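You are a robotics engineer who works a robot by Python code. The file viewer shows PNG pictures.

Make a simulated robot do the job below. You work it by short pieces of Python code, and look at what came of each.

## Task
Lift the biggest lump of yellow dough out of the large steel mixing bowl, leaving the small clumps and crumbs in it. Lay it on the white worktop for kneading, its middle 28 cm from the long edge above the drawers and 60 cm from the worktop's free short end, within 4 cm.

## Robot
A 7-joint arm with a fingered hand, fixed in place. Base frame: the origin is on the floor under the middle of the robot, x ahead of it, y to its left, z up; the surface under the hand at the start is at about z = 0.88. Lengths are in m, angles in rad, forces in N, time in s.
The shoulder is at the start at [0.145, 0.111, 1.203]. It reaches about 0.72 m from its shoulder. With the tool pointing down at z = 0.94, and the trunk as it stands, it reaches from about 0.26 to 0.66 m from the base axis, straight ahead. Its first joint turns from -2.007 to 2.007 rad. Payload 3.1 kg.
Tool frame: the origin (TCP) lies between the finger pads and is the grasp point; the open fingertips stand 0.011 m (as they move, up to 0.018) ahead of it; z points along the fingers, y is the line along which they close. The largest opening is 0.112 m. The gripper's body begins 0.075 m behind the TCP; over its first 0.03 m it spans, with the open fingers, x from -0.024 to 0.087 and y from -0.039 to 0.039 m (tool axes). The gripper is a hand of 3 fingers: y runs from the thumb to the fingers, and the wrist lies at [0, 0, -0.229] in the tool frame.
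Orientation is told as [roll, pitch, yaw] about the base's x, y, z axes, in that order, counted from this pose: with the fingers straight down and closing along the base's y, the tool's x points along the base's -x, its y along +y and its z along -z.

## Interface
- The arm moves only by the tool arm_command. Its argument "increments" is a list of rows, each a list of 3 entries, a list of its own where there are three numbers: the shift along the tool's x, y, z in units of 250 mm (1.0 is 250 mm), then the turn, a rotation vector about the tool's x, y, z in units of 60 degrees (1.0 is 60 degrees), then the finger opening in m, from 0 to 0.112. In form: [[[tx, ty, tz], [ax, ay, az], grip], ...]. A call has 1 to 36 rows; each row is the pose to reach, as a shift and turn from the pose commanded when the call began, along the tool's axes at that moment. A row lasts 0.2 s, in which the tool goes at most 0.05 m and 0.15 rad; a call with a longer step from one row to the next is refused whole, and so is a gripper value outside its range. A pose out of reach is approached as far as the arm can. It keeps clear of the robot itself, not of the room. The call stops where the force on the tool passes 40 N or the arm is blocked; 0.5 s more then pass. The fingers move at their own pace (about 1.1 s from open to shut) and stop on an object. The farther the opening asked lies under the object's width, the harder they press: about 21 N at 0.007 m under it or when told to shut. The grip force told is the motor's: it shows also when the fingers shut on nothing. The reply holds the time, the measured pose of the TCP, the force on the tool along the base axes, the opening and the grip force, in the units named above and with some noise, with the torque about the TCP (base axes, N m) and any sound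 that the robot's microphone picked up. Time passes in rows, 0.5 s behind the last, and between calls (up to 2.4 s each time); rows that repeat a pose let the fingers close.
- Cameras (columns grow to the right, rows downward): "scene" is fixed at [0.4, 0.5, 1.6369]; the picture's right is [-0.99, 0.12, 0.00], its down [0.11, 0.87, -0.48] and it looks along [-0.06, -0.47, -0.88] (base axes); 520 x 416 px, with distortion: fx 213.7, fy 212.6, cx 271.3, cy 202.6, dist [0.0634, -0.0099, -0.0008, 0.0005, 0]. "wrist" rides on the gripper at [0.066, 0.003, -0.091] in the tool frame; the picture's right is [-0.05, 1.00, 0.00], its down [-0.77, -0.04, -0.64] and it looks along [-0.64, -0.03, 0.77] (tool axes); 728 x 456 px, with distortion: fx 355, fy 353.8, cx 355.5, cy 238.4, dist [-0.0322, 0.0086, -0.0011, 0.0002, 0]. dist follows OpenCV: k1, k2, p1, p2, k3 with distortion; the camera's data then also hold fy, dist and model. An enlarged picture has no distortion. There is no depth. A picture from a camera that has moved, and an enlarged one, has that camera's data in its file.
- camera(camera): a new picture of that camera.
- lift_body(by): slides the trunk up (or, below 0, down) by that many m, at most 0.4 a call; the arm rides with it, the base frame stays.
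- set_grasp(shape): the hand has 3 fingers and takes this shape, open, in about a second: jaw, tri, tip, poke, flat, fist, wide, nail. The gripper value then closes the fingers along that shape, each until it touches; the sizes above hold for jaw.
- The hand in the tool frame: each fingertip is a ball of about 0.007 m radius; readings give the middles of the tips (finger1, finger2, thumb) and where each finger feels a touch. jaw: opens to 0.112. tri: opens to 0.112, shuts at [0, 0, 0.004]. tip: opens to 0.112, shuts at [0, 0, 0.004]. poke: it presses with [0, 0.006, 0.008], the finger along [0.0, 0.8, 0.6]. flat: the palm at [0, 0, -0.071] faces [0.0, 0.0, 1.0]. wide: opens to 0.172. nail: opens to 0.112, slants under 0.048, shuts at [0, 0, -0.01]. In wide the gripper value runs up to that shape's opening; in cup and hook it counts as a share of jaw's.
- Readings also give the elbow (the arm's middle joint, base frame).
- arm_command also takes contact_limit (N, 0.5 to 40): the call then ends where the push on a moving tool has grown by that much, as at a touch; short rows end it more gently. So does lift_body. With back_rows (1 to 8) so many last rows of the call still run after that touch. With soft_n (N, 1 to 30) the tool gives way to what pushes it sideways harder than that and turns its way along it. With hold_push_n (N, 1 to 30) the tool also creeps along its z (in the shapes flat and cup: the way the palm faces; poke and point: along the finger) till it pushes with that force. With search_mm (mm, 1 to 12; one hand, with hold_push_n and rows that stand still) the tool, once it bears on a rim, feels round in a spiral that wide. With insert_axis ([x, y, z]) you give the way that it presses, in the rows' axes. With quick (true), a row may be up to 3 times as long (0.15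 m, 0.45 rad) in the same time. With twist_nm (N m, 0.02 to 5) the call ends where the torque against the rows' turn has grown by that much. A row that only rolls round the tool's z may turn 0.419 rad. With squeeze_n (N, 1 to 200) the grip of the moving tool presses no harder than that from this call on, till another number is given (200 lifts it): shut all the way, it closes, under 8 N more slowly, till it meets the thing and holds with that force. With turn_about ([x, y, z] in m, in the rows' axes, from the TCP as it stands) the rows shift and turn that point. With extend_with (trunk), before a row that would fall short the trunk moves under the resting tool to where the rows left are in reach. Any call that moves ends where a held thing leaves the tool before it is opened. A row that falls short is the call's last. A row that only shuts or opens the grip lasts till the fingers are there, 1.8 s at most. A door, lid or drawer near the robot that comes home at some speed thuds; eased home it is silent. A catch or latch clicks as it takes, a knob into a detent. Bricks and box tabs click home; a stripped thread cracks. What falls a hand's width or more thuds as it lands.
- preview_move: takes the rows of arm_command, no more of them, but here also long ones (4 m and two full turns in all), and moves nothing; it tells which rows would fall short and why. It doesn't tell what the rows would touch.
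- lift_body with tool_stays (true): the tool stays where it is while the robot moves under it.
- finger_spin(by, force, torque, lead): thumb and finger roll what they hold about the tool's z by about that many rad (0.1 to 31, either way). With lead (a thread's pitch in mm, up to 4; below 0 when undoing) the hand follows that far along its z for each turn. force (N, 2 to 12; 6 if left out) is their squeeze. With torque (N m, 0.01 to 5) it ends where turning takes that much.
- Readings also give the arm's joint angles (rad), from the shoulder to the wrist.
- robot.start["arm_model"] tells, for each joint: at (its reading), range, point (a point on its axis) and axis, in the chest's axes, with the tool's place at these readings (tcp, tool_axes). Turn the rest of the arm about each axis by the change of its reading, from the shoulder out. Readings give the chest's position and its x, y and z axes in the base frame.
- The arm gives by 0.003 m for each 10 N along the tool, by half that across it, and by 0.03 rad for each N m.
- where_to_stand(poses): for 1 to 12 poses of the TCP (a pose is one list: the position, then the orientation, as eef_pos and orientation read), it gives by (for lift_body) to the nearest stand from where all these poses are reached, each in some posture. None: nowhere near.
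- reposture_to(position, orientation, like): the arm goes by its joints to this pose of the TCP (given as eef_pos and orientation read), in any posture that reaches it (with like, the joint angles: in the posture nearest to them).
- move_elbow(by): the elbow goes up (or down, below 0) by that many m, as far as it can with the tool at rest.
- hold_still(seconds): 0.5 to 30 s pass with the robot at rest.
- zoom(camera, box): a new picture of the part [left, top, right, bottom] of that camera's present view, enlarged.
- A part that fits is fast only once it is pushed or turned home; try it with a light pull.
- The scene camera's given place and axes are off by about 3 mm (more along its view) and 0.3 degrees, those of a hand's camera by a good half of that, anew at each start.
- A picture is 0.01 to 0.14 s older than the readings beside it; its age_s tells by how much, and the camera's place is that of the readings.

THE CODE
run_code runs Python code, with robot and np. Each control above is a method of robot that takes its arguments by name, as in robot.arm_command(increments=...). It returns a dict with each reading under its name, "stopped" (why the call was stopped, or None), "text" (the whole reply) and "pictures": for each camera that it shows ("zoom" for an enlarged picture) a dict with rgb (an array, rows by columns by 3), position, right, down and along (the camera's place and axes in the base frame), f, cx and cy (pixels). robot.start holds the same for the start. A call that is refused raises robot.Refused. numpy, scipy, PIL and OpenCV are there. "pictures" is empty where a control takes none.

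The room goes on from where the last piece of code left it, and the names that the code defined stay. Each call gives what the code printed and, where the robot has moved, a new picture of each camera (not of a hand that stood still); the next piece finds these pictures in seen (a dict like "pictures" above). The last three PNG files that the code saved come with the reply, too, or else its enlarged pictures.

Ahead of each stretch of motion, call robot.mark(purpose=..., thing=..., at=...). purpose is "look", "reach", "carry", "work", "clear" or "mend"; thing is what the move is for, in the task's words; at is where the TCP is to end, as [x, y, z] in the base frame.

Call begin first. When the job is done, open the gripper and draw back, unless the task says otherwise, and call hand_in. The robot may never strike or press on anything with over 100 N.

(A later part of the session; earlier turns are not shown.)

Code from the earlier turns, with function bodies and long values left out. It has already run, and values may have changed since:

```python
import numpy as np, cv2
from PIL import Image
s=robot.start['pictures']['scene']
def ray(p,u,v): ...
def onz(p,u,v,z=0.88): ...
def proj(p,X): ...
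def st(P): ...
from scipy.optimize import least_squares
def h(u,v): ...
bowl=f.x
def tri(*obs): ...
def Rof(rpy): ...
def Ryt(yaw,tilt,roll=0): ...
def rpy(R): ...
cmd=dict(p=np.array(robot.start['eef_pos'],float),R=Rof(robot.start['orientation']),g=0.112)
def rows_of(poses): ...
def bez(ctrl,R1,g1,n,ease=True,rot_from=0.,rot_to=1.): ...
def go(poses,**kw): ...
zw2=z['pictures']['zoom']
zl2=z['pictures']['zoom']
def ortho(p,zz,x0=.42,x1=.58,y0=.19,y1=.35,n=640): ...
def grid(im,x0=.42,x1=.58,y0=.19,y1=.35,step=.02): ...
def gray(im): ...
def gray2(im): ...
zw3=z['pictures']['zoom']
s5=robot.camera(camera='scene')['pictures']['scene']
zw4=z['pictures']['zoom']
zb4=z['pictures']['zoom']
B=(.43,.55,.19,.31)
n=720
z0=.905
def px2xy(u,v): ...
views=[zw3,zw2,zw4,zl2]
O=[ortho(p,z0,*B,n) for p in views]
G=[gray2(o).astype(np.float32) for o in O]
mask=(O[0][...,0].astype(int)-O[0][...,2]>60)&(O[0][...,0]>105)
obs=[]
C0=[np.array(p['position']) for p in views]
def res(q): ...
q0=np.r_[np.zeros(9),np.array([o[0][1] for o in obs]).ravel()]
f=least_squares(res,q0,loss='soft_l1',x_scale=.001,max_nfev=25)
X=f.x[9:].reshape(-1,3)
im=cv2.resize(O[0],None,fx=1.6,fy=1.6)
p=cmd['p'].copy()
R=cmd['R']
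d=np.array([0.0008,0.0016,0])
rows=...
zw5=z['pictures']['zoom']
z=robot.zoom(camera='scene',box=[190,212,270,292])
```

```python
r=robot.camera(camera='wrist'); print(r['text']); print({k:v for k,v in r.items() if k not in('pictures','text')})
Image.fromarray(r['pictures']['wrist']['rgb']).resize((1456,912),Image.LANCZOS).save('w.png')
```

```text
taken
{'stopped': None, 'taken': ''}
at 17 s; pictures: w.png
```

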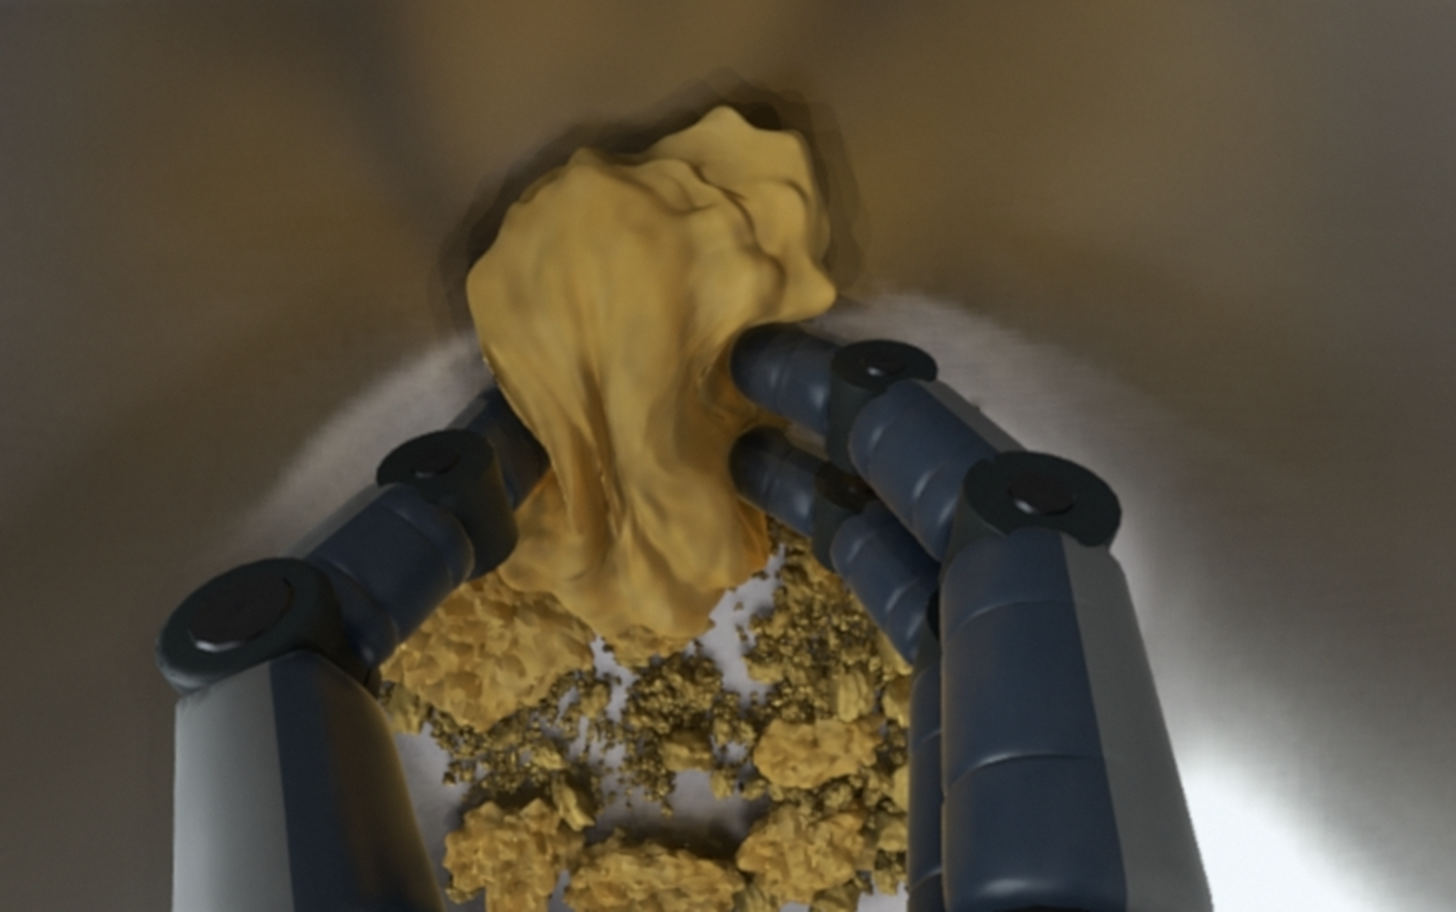

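```python
import re,ast
t=robot.preview_move(increments=[[[0,0,0],[0,0,0],0.028]])['text']; print(t)
tips=np.array(ast.literal_eval(re.search(r'\[\[.*\]\]',t).group(0)))
gap=np.linalg.norm((tips[0]+tips[1])/2-tips[2])-0.014; print('gap',gap)
g=float(np.clip(gap-0.001,0.012,0.035)); cmd['g']=g
robot.mark(purpose='carry',thing='biggest lump of yellow dough',at=[0.497,0.26,0.935])
r=go(bez([cmd['p']+[0.004,0.002,0.027]],cmd['R'],g,5))
z=robot.zoom(camera='wrist',box=[110,30,620,400]); zw5=z['pictures']['zoom']
Image.fromarray(zw5['rgb']).resize((zw5['rgb'].shape[1]*2,zw5['rgb'].shape[0]*2),Image.LANCZOS).save('z2.png')
z=robot.zoom(camera='scene',box=[190,212,270,292]); 
Image.fromarray(z['pictures']['zoom']['rgb']).resize((1040,834),Image.LANCZOS).save('z1.png')
```

```text
every row is in reach
fingertips at the last pose, as now bent (base frame): [[0.481, 0.255, 0.908], [0.496, 0.266, 0.901], [0.502, 0.237, 0.905]]
gap 0.013106272336859624
clock: 20.4
eef_pos: [0.4969, 0.2592, 0.9333]
orientation: [0.001, 0.351, 0.523]
ft_force: [0.4, 0.0, -0.6]
ft_torque: [-0.02, 0.0, 0.0]
grip_width: 0.0125
grip_force: 4.1
shape: jaw
fingertips: [[0.0099, 0.0024, 0.0037], [-0.0102, 0.0034, 0.0035], [0.0, -0.0222, 0.0031]]
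joint angles: [-0.375, -0.206, 1.335, 0.805, 0.023, 1.349, -1.522]
elbow: [0.3874, 0.1801, 1.2433]
joints allow a turn about the tool's z of: [4.538, -1.571]
trunk travel left (down, up): [-0.8, 0.19]
chest position: [0.0028, 0.003, 1.2229]
chest axes: [[1.0, 0.0, -0.002], [0.0, 1.0, -0.0027], [0.002, 0.0027, 1.0]]
at 21 s; pictures: scene, wrist, z2.png, z1.png
```

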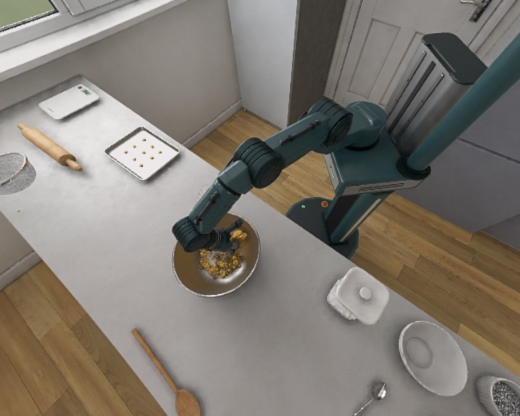

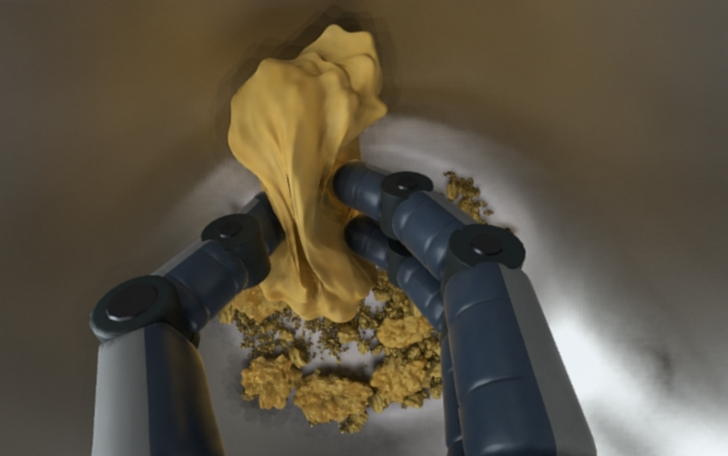

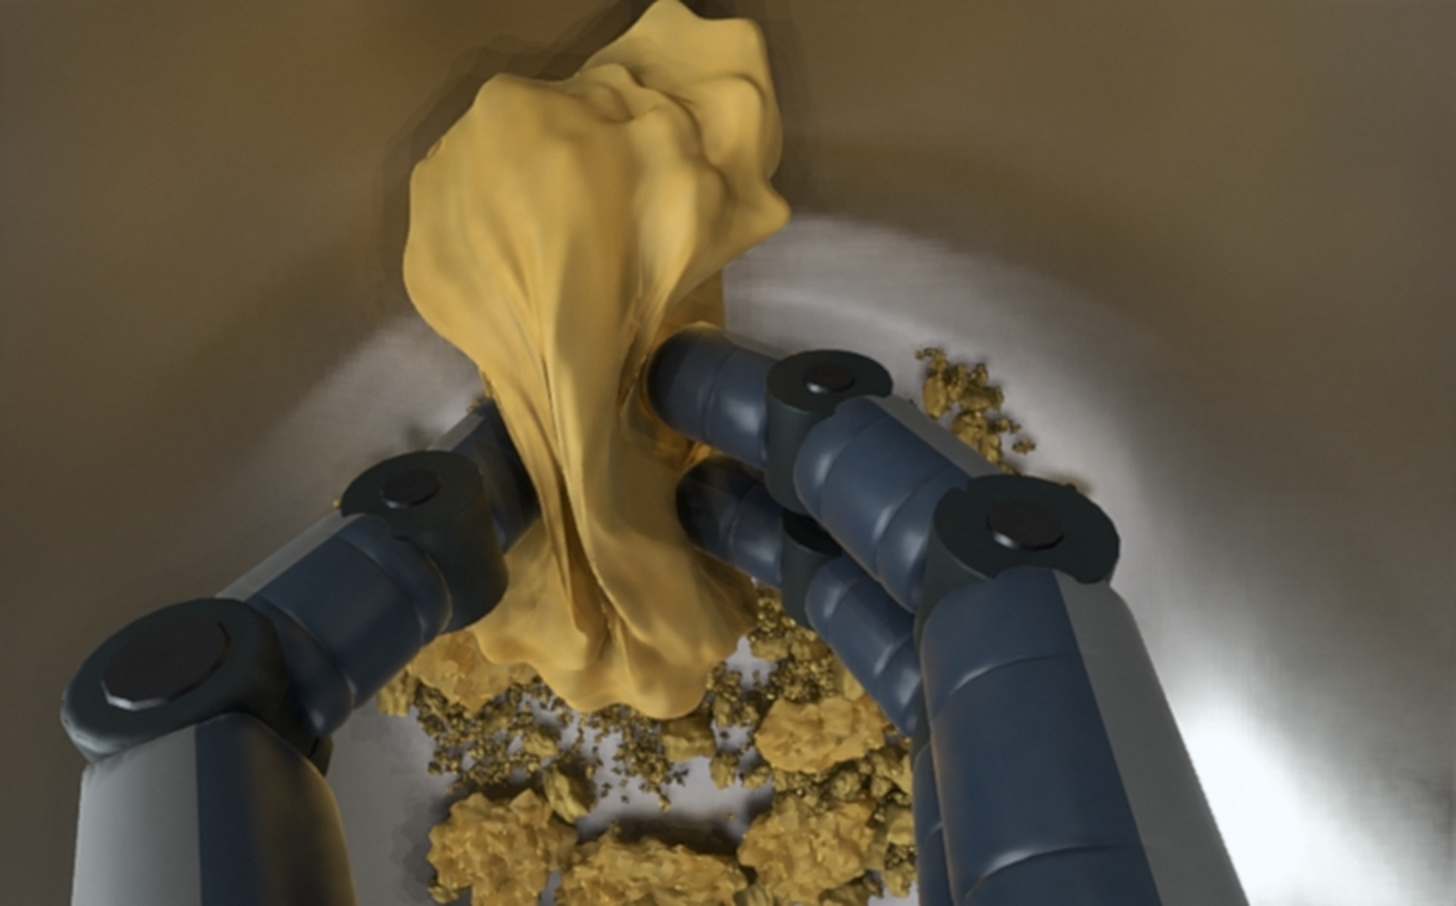

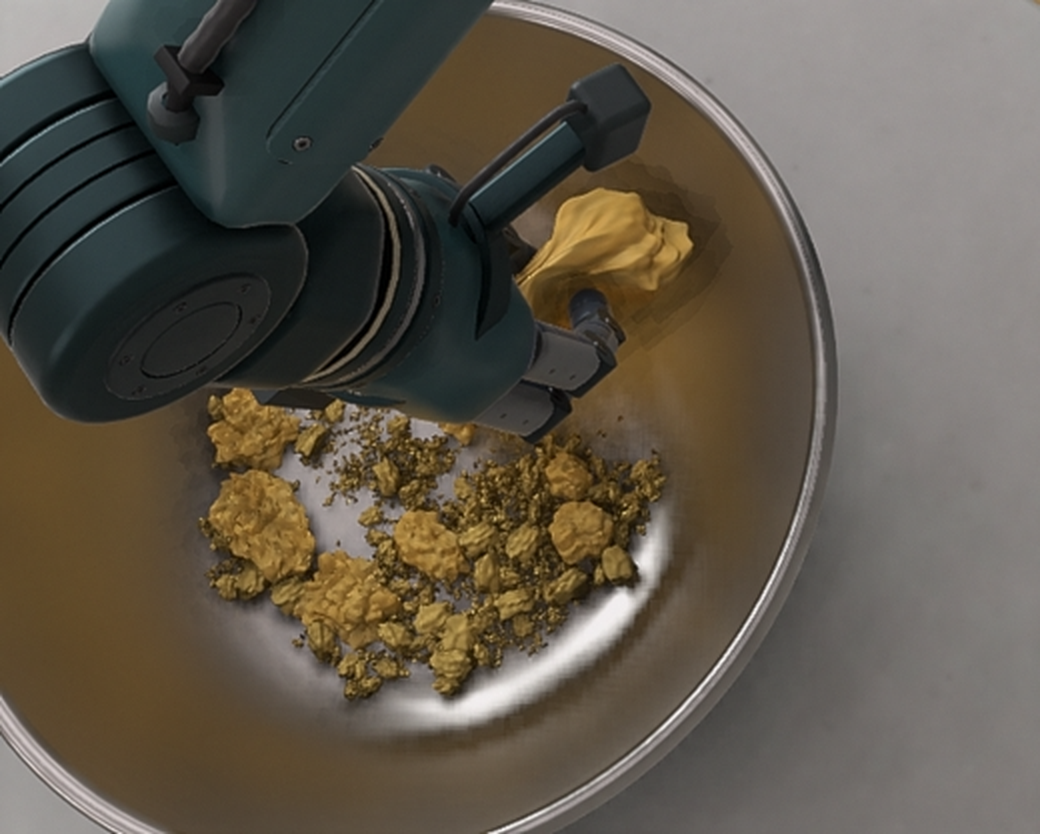

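```python
def xy(s_,t_): return np.array([(t_-s_)/2**.5,(t_+s_)/2**.5])
Rc=Ryt(95,0)
W=np.r_[xy(0.12,0.602),1.02]
P3=bez([[0.505,0.265,1.07],[0.47,0.33,1.06],W],Rc,cmd['g'],16,rot_from=.12)
for p,_,_ in P3: print(p.round(3),round(np.hypot(*(p[:2]-bowl[:2])),3))
t=robot.preview_move(increments=rows_of(P3))['text'];print(t)
if 'every row' in t:
    robot.mark(purpose='carry',thing='biggest lump of yellow dough',at=W.round(3).tolist())
    r=go(P3)
    w6=robot.camera(camera='wrist')['pictures']['wrist']
    Image.fromarray(w6['rgb']).resize((1456,912),Image.LANCZOS).save('w.png')
    z=robot.zoom(camera='wrist',box=[548,300,728,456]); zw6=z['pictures']['zoom']
    Image.fromarray(zw6['rgb']).resize((zw6['rgb'].shape[1]*2,zw6['rgb'].shape[0]*2),Image.LANCZOS).save('z2.png')
    z=robot.zoom(camera='scene',box=[170,200,370,380]); zs6=z['pictures']['zoom']
    Image.fromarray(zs6['rgb']).resize((1040,834),Image.LANCZOS).save('z1.png')
```

```text
[0.496 0.26  0.949] 0.057
[0.496 0.262 0.966] 0.056
[0.496 0.266 0.987] 0.054
[0.494 0.274 1.008] 0.053
[0.487 0.289 1.028] 0.057
[0.475 0.31  1.04 ] 0.071
[0.461 0.334 1.046] 0.094
[0.445 0.359 1.046] 0.12
[0.429 0.383 1.044] 0.147
[0.414 0.406 1.041] 0.174
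[0.398 0.429 1.037] 0.2
[0.384 0.45  1.033] 0.225
[0.371 0.469 1.029] 0.248
[0.359 0.485 1.026] 0.269
[0.349 0.5   1.022] 0.286
[0.341 0.511 1.02 ] 0.299
every row is in reach
fingertips at the last pose, as now bent (base frame): [[0.34, 0.501, 1.015], [0.337, 0.52, 1.015], [0.367, 0.513, 1.016]]
clock: 27.6
eef_pos: [0.3426, 0.5098, 1.021]
orientation: [0.004, -0.001, 1.655]
ft_force: [-0.1, -0.8, -0.4]
ft_torque: [-0.03, 0.02, -0.04]
grip_width: 0.0115
grip_force: 0.3
shape: jaw
fingertips: [[0.0095, 0.0032, 0.0048], [-0.0101, 0.004, 0.0051], [-0.0004, -0.0251, 0.0045]]
joint angles: [-0.668, -0.511, 1.127, 0.773, 0.003, 1.237, -2.047]
elbow: [0.2579, 0.2968, 1.2959]
joints allow a turn about the tool's z of: [5.236, -0.873]
trunk travel left (down, up): [-0.8, 0.19]
chest position: [0.0006, 0.0046, 1.223]
chest axes: [[1.0, 0.0, -0.001], [0.0, 1.0, -0.0038], [0.001, 0.0038, 1.0]]
at 28 s; pictures: scene, wrist, w.png, z2.png, z1.png
```

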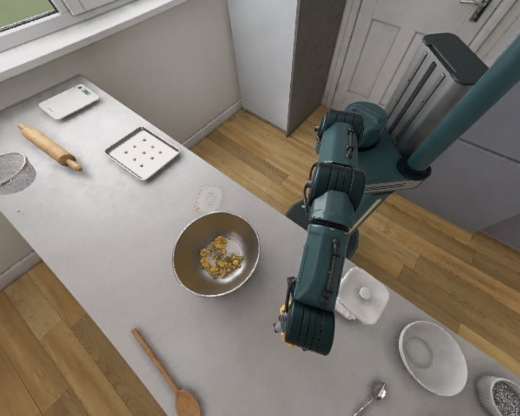

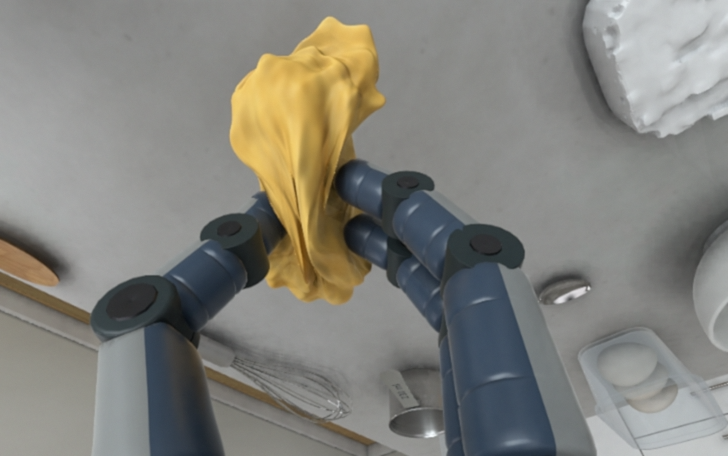

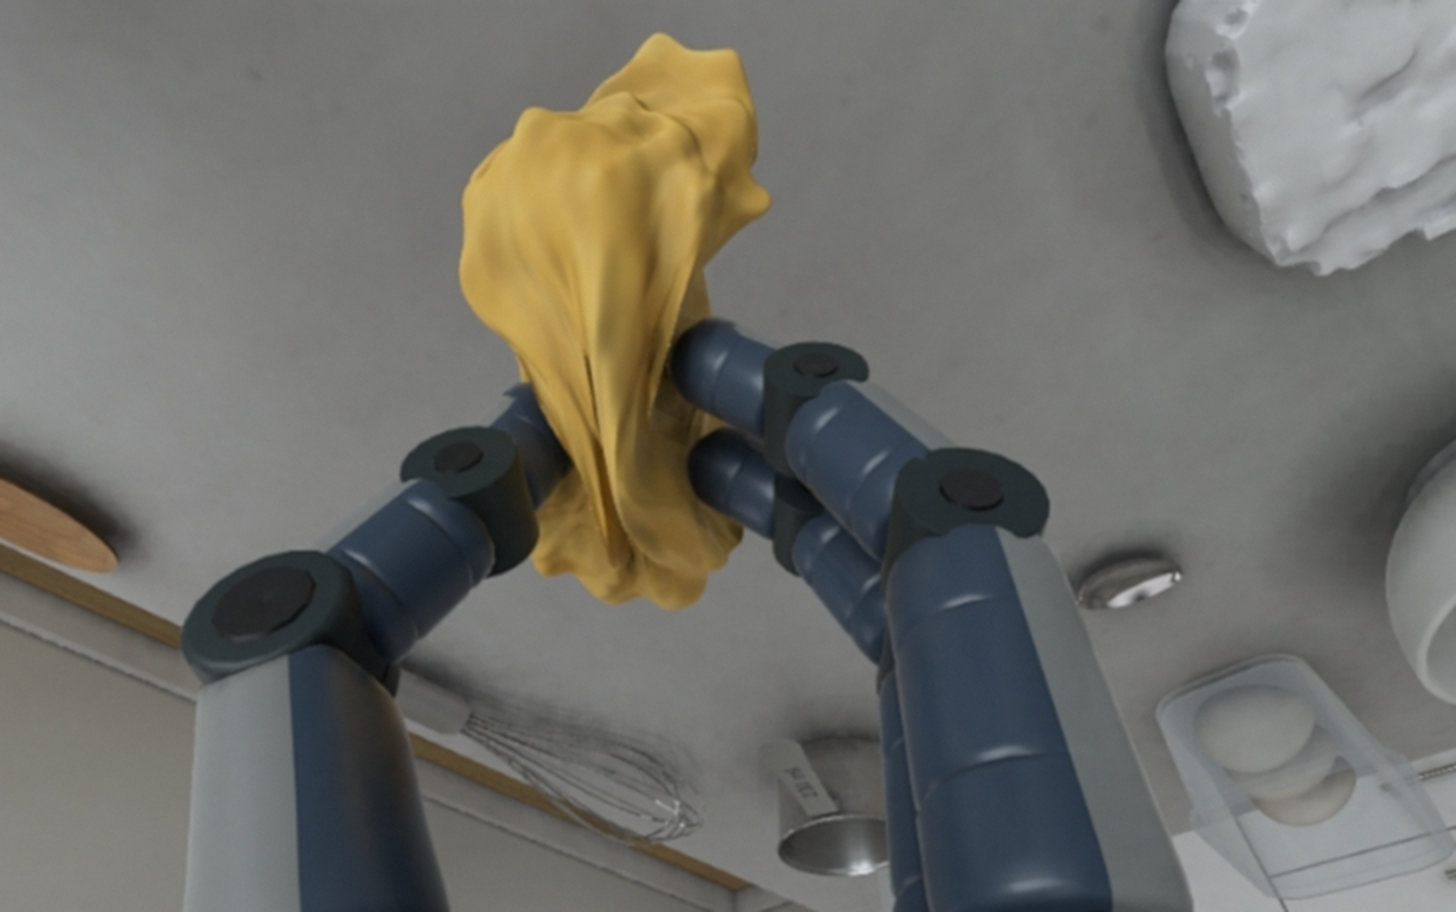

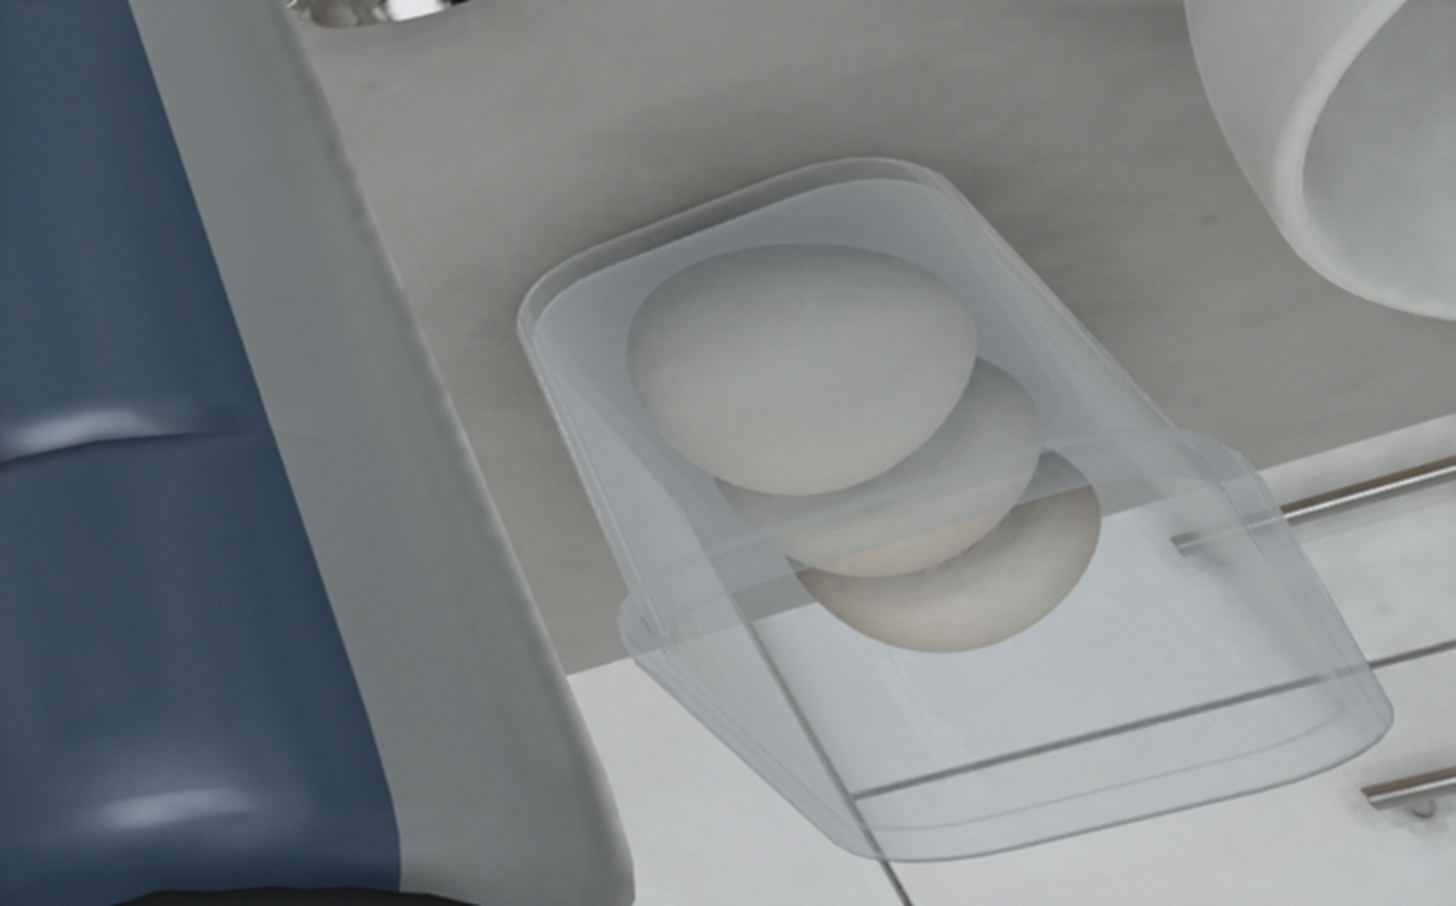

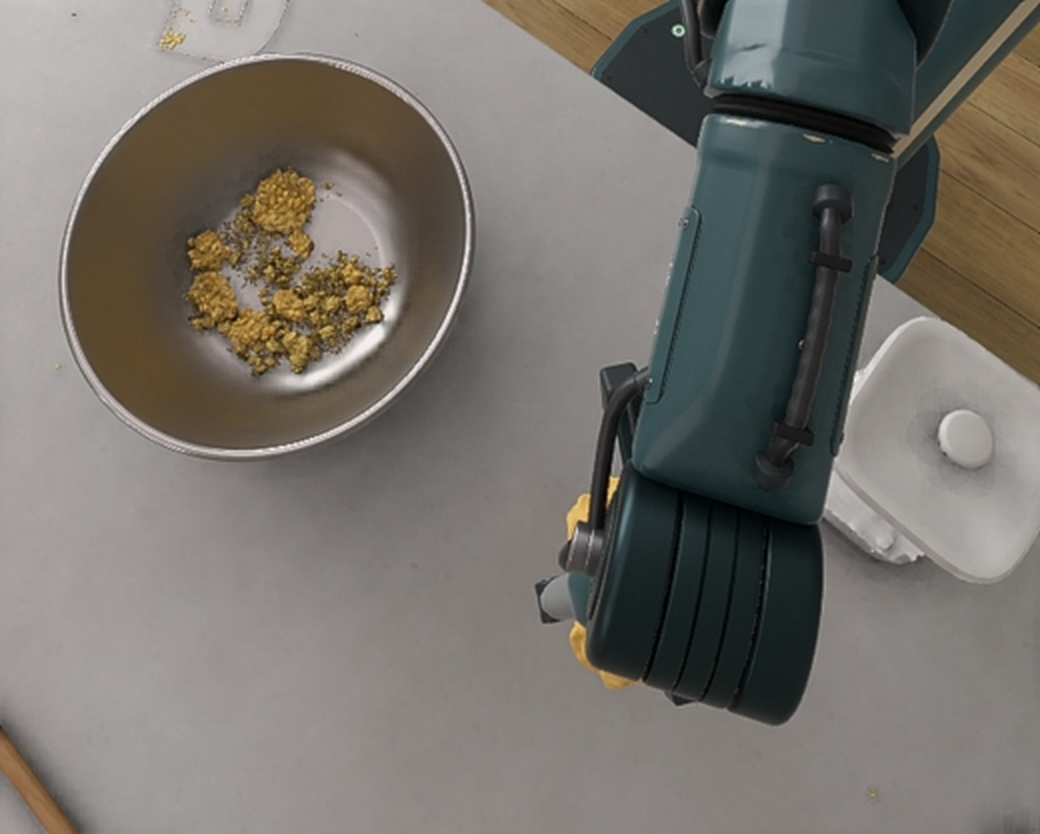

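```python
E=[st(onz(zw6,*h(u,v))) for u,v in [(568,675),(630,659),(780,611),(1150,503),(1262,471),(1455,416)]]
print(np.round(E,4))
print('far edge',[st(onz(w6,*h(u,v))).round(4) for u,v in [(0,541),(180,627),(420,737),(750,884)]])
print('far edge scene',[st(onz(s,(u+.5)/3-.5,(v+.5)/3-.5)).round(4) for u,v in [(0,635),(125,780),(495,1247)]])
print('front scene',[st(onz(s,(u+.5)/3-.5,(v+.5)/3-.5)).round(4) for u,v in [(560,443),(860,650),(1050,778),(1380,1010),(1559,1135)]])
print('lump ends',[onz(zs6,*h(u,v),1.012).round(3) for u,v in [(612,478),(568,520),(572,650),(612,688)]])
s_end=np.mean(E,0)[0]
T=xy(s_end-.60,.3215+.28); print(s_end,T)
for tilt in (0,-5,-10,-15):
    Rp=Ryt(80,tilt); c=Rp@np.array([.008,-.011,0.005])
    print(tilt,robot.preview_move(increments=rows_of([(np.r_[T-c[:2],.94],Rp,cmd['g']),(np.r_[T-c[:2],.904],Rp,cmd['g'])]))['text'])
```

```text
[[0.7108 0.674 ]
 [0.7123 0.6584]
 [0.7102 0.6203]
 [0.7113 0.5376]
 [0.7119 0.5149]
 [0.7131 0.4777]]
far edge [array([0.0113, 0.96  ]), array([0.0957, 0.9619]), array([0.2411, 0.9619]), array([0.5535, 0.9628])]
far edge scene [array([-0.9517,  0.957 ]), array([-0.6564,  0.9577]), array([-0.0179,  0.9603])]
front scene [array([-0.672 ,  0.3213]), array([-0.0984,  0.3234]), array([0.1716, 0.3212]), array([0.5176, 0.3268]), array([0.6588, 0.3286])]
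lump ends [array([0.347, 0.462, 1.012]), array([0.375, 0.48 , 1.012]), array([0.381, 0.54 , 1.012]), array([0.363, 0.559, 1.012])]
0.7116058374539818 [0.34640748 0.50424197]
0 every row is in reach
fingertips at the last pose, as now bent (base frame): [[0.334, 0.505, 0.899], [0.336, 0.525, 0.899], [0.363, 0.51, 0.9]]
-5 every row is in reach
fingertips at the last pose, as now bent (base frame): [[0.333, 0.505, 0.898], [0.336, 0.525, 0.9], [0.363, 0.51, 0.9]]
-10 every row is in reach
fingertips at the last pose, as now bent (base frame): [[0.333, 0.505, 0.898], [0.336, 0.525, 0.901], [0.363, 0.51, 0.9]]
-15 every row is in reach
fingertips at the last pose, as now bent (base frame): [[0.334, 0.505, 0.897], [0.336, 0.524, 0.902], [0.363, 0.51, 0.9]]
at 28 s; pictures: scene, wrist
```

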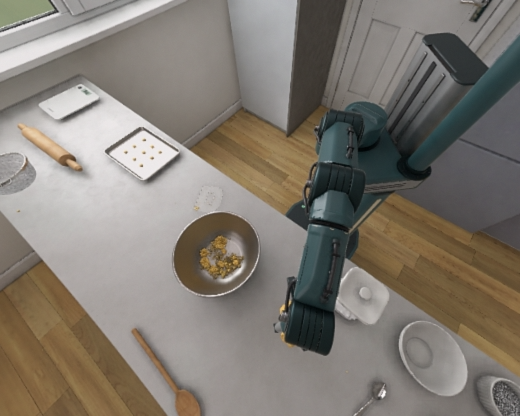

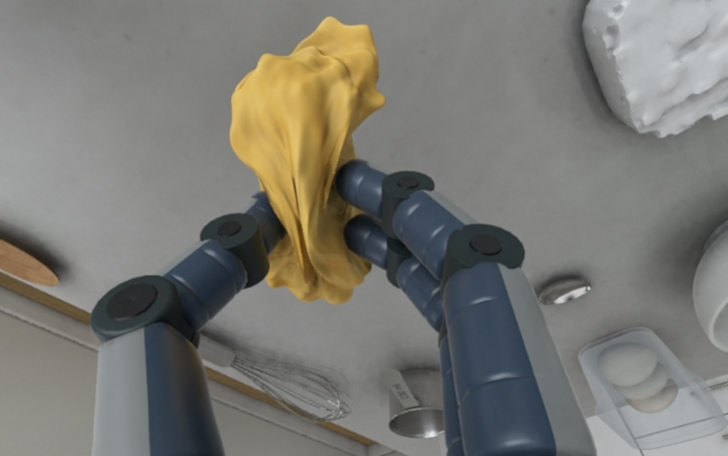

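```python
T=xy(s_end-.60,.3225+.28)
Rp=Ryt(95,3); c=Rp@np.array([.005,-.012,0.0]); G_=T-c[:2]; print(G_)
robot.mark(purpose='carry',thing='biggest lump of yellow dough',at=[round(G_[0],3),round(G_[1],3),0.905])
r=go(bez([np.r_[G_,.93]],Rp,cmd['g'],6))
r=go(bez([np.r_[G_,.903]],Rp,cmd['g'],6,ease=False),contact_limit=2.0)
z=robot.zoom(camera='wrist',box=[110,0,620,370]); zw7=z['pictures']['zoom']
Image.fromarray(zw7['rgb']).resize((zw7['rgb'].shape[1]*2,zw7['rgb'].shape[0]*2),Image.LANCZOS).save('z2.png')
z=robot.zoom(camera='scene',box=[255,280,335,360]); 
Image.fromarray(z['pictures']['zoom']['rgb']).resize((1040,834),Image.LANCZOS).save('z1.png')
```

```text
[0.33472507 0.50887736]
clock: 29.3
eef_pos: [0.3351, 0.5106, 0.93]
orientation: [-0.004, 0.049, 1.661]
ft_force: [0.1, -0.2, -0.8]
ft_torque: [0.0, 0.02, 0.0]
grip_width: 0.0115
grip_force: 0.5
shape: jaw
fingertips: [[0.0095, 0.0032, 0.0048], [-0.0101, 0.004, 0.0051], [-0.0004, -0.0251, 0.0045]]
joint angles: [-0.757, -0.429, 1.367, 0.693, -0.028, 1.119, -2.033]
elbow: [0.2503, 0.3135, 1.2381]
joints allow a turn about the tool's z of: [5.236, -0.873]
trunk travel left (down, up): [-0.8, 0.19]
chest position: [0.0004, 0.0048, 1.223]
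chest axes: [[1.0, 0.0, -0.0009], [0.0, 1.0, -0.004], [0.0009, 0.004, 1.0]]
clock: 30.9
eef_pos: [0.336, 0.5097, 0.912]
orientation: [-0.004, 0.049, 1.661]
ft_force: [-0.2, -0.1, -0.7]
ft_torque: [0.0, 0.02, 0.02]
grip_width: 0.0117
grip_force: 0.2
shape: jaw
fingertips: [[0.0103, 0.0017, 0.0048], [-0.0105, 0.0026, 0.005], [-0.0004, -0.0251, 0.0045]]
joint angles: [-0.782, -0.394, 1.422, 0.658, -0.028, 1.1, -2.042]
elbow: [0.2483, 0.3182, 1.2275]
joints allow a turn about the tool's z of: [5.236, -0.873]
trunk travel left (down, up): [-0.8, 0.19]
chest position: [0.0004, 0.0046, 1.223]
chest axes: [[1.0, 0.0, -0.0009], [0.0, 1.0, -0.0038], [0.0009, 0.0038, 1.0]]
stopped in row 6: the force on the tool changed by as much as was asked; the commanded pose now lies on the row's line, as far along as the tool got
at 31 s; pictures: scene, wrist, z2.png, z1.png
```

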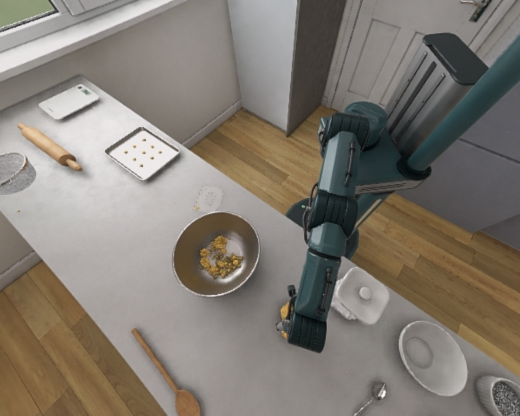

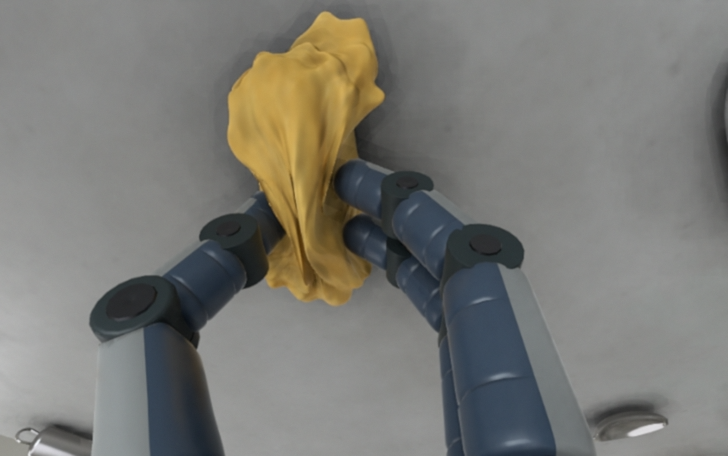

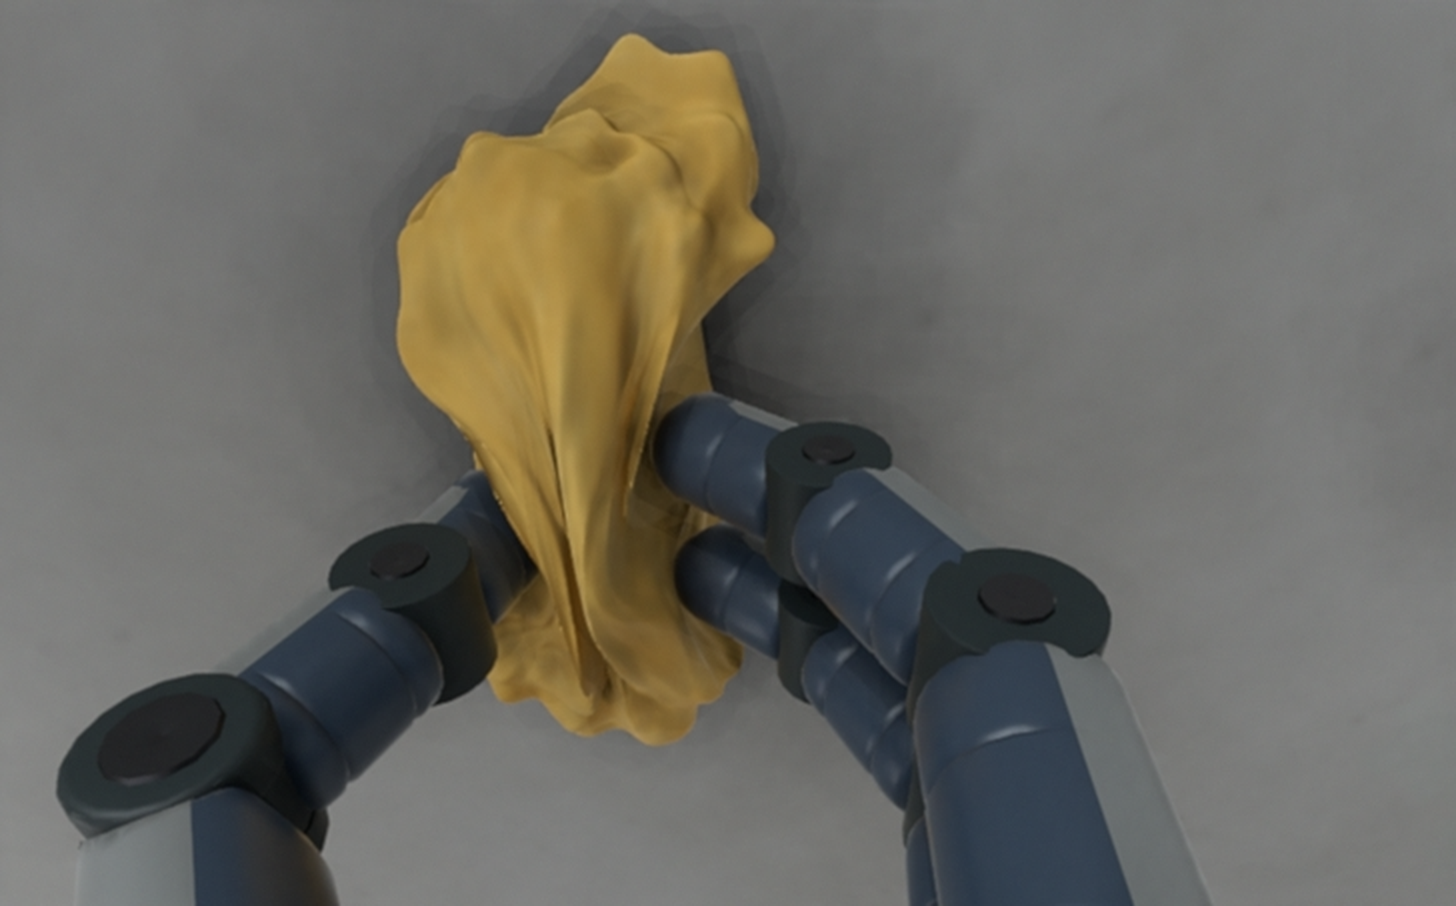

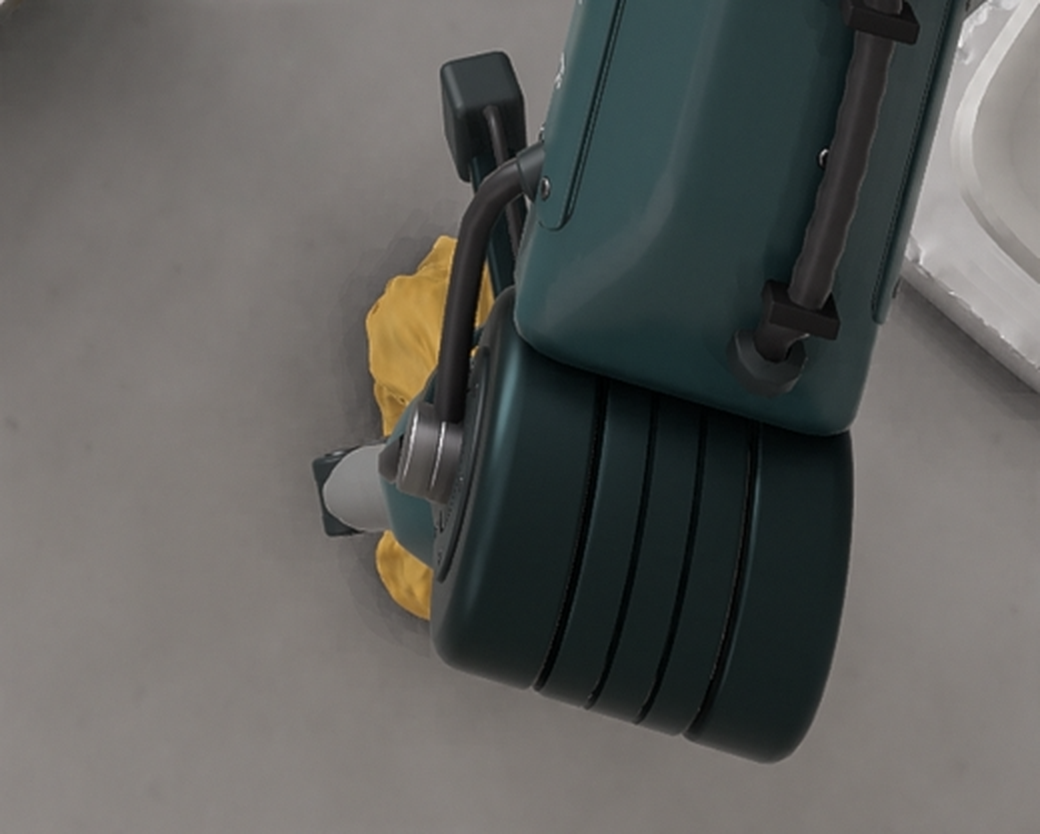

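```python
p=cmd['p'].copy();R=cmd['R']
robot.mark(purpose='clear',thing='biggest lump of yellow dough',at=[0.336,0.510,0.910])
dz=np.array([0,0,-.002])
r=go([(p+dz,R,g_) for g_ in (.02,.032,.047,.064,.082)],squeeze_n=200)
```

```text
clock: 33.8
eef_pos: [0.3369, 0.5087, 0.9091]
orientation: [-0.004, 0.049, 1.661]
ft_force: [-1.1, 0.2, 0.4]
mean force: [0.09, -0.12, 0.1]
ft_torque: [-0.03, -0.05, -0.01]
grip_width: 0.0795
grip_force: 0.1
shape: jaw
fingertips: [[0.0098, 0.0476, 0.0046], [-0.0098, 0.0478, 0.0049], [0.0005, -0.0494, 0.0035]]
joint angles: [-0.785, -0.391, 1.431, 0.653, -0.028, 1.094, -2.042]
elbow: [0.2518, 0.3178, 1.2236]
joints allow a turn about the tool's z of: [5.236, -0.873]
trunk travel left (down, up): [-0.8, 0.19]
chest position: [0.0004, 0.0046, 1.223]
chest axes: [[1.0, 0.0, -0.0009], [0.0, 1.0, -0.0038], [0.0009, 0.0038, 1.0]]
at 34 s; pictures: scene, wrist
```

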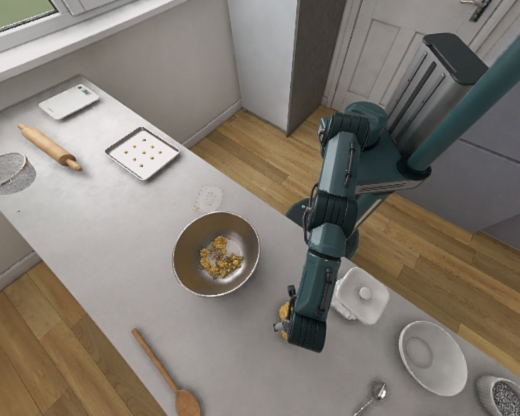

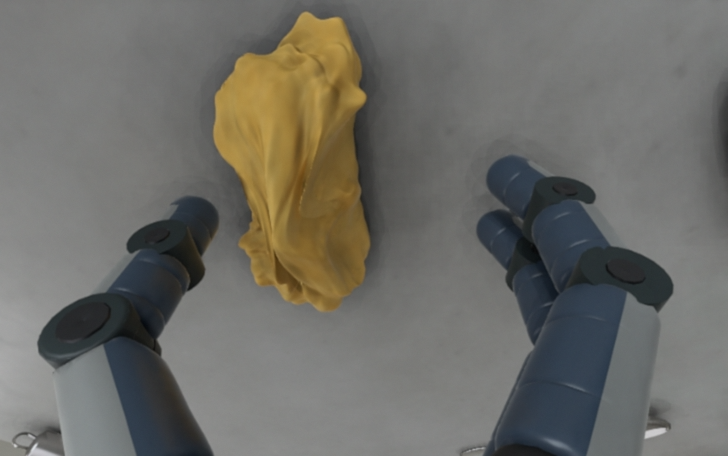

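```python
robot.mark(purpose='clear',thing='biggest lump of yellow dough',at=[0.30,0.42,1.10])
r=go(bez([[0.339,0.509,1.03],[0.30,0.42,1.10]],Ryt(95,0),0.10,9))
z=robot.zoom(camera='scene',box=[255,280,335,360]); zf=z['pictures']['zoom']
Image.fromarray(zf['rgb']).resize((1040,834),Image.LANCZOS).save('z1.png')
im=zf['rgb'].astype(int); m=(im[...,0]-im[...,2]>55)
k,lab,stats,cen=cv2.connectedComponentsWithStats(m.astype(np.uint8)); i=1+stats[1:,4].argmax()
P=onz(zf,*cen[i],.90); a=st(P); print(P,'from free end',s_end-a[0],'from front edge',a[1]-.3225)
wf=robot.camera(camera='wrist')['pictures']['wrist']
Image.fromarray(wf['rgb']).resize((1456,912),Image.LANCZOS).save('w.png')
sf=robot.camera(camera='scene')['pictures']['scene']
Image.fromarray(sf['rgb']).resize((1560,1248),Image.LANCZOS).save('s.png')
```

```text
clock: 36.2
eef_pos: [0.2998, 0.4194, 1.0986]
orientation: [0.0, -0.002, 1.656]
ft_force: [0.1, -0.2, 0.3]
ft_torque: [0.02, -0.02, 0.03]
grip_width: 0.099
grip_force: 0.0
shape: jaw
fingertips: [[0.0097, 0.0569, 0.0045], [-0.0096, 0.0566, 0.0046], [0.0004, -0.0577, 0.003]]
joint angles: [-0.347, -0.941, 0.611, 1.403, 0.0, 1.122, -1.937]
elbow: [0.239, 0.2036, 1.3962]
joints allow a turn about the tool's z of: [5.061, -1.047]
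trunk travel left (down, up): [-0.8, 0.19]
chest position: [0.0016, 0.0029, 1.2231]
chest axes: [[1.0, 0.0, -0.0009], [0.0, 1.0, -0.0032], [0.0009, 0.0032, 1.0]]
[0.35225764 0.51320154 0.9       ] from free end 0.5978013130225421 from front edge 0.2894720577225187
at 36 s; pictures: scene, wrist, z1.png, w.png, s.png
```

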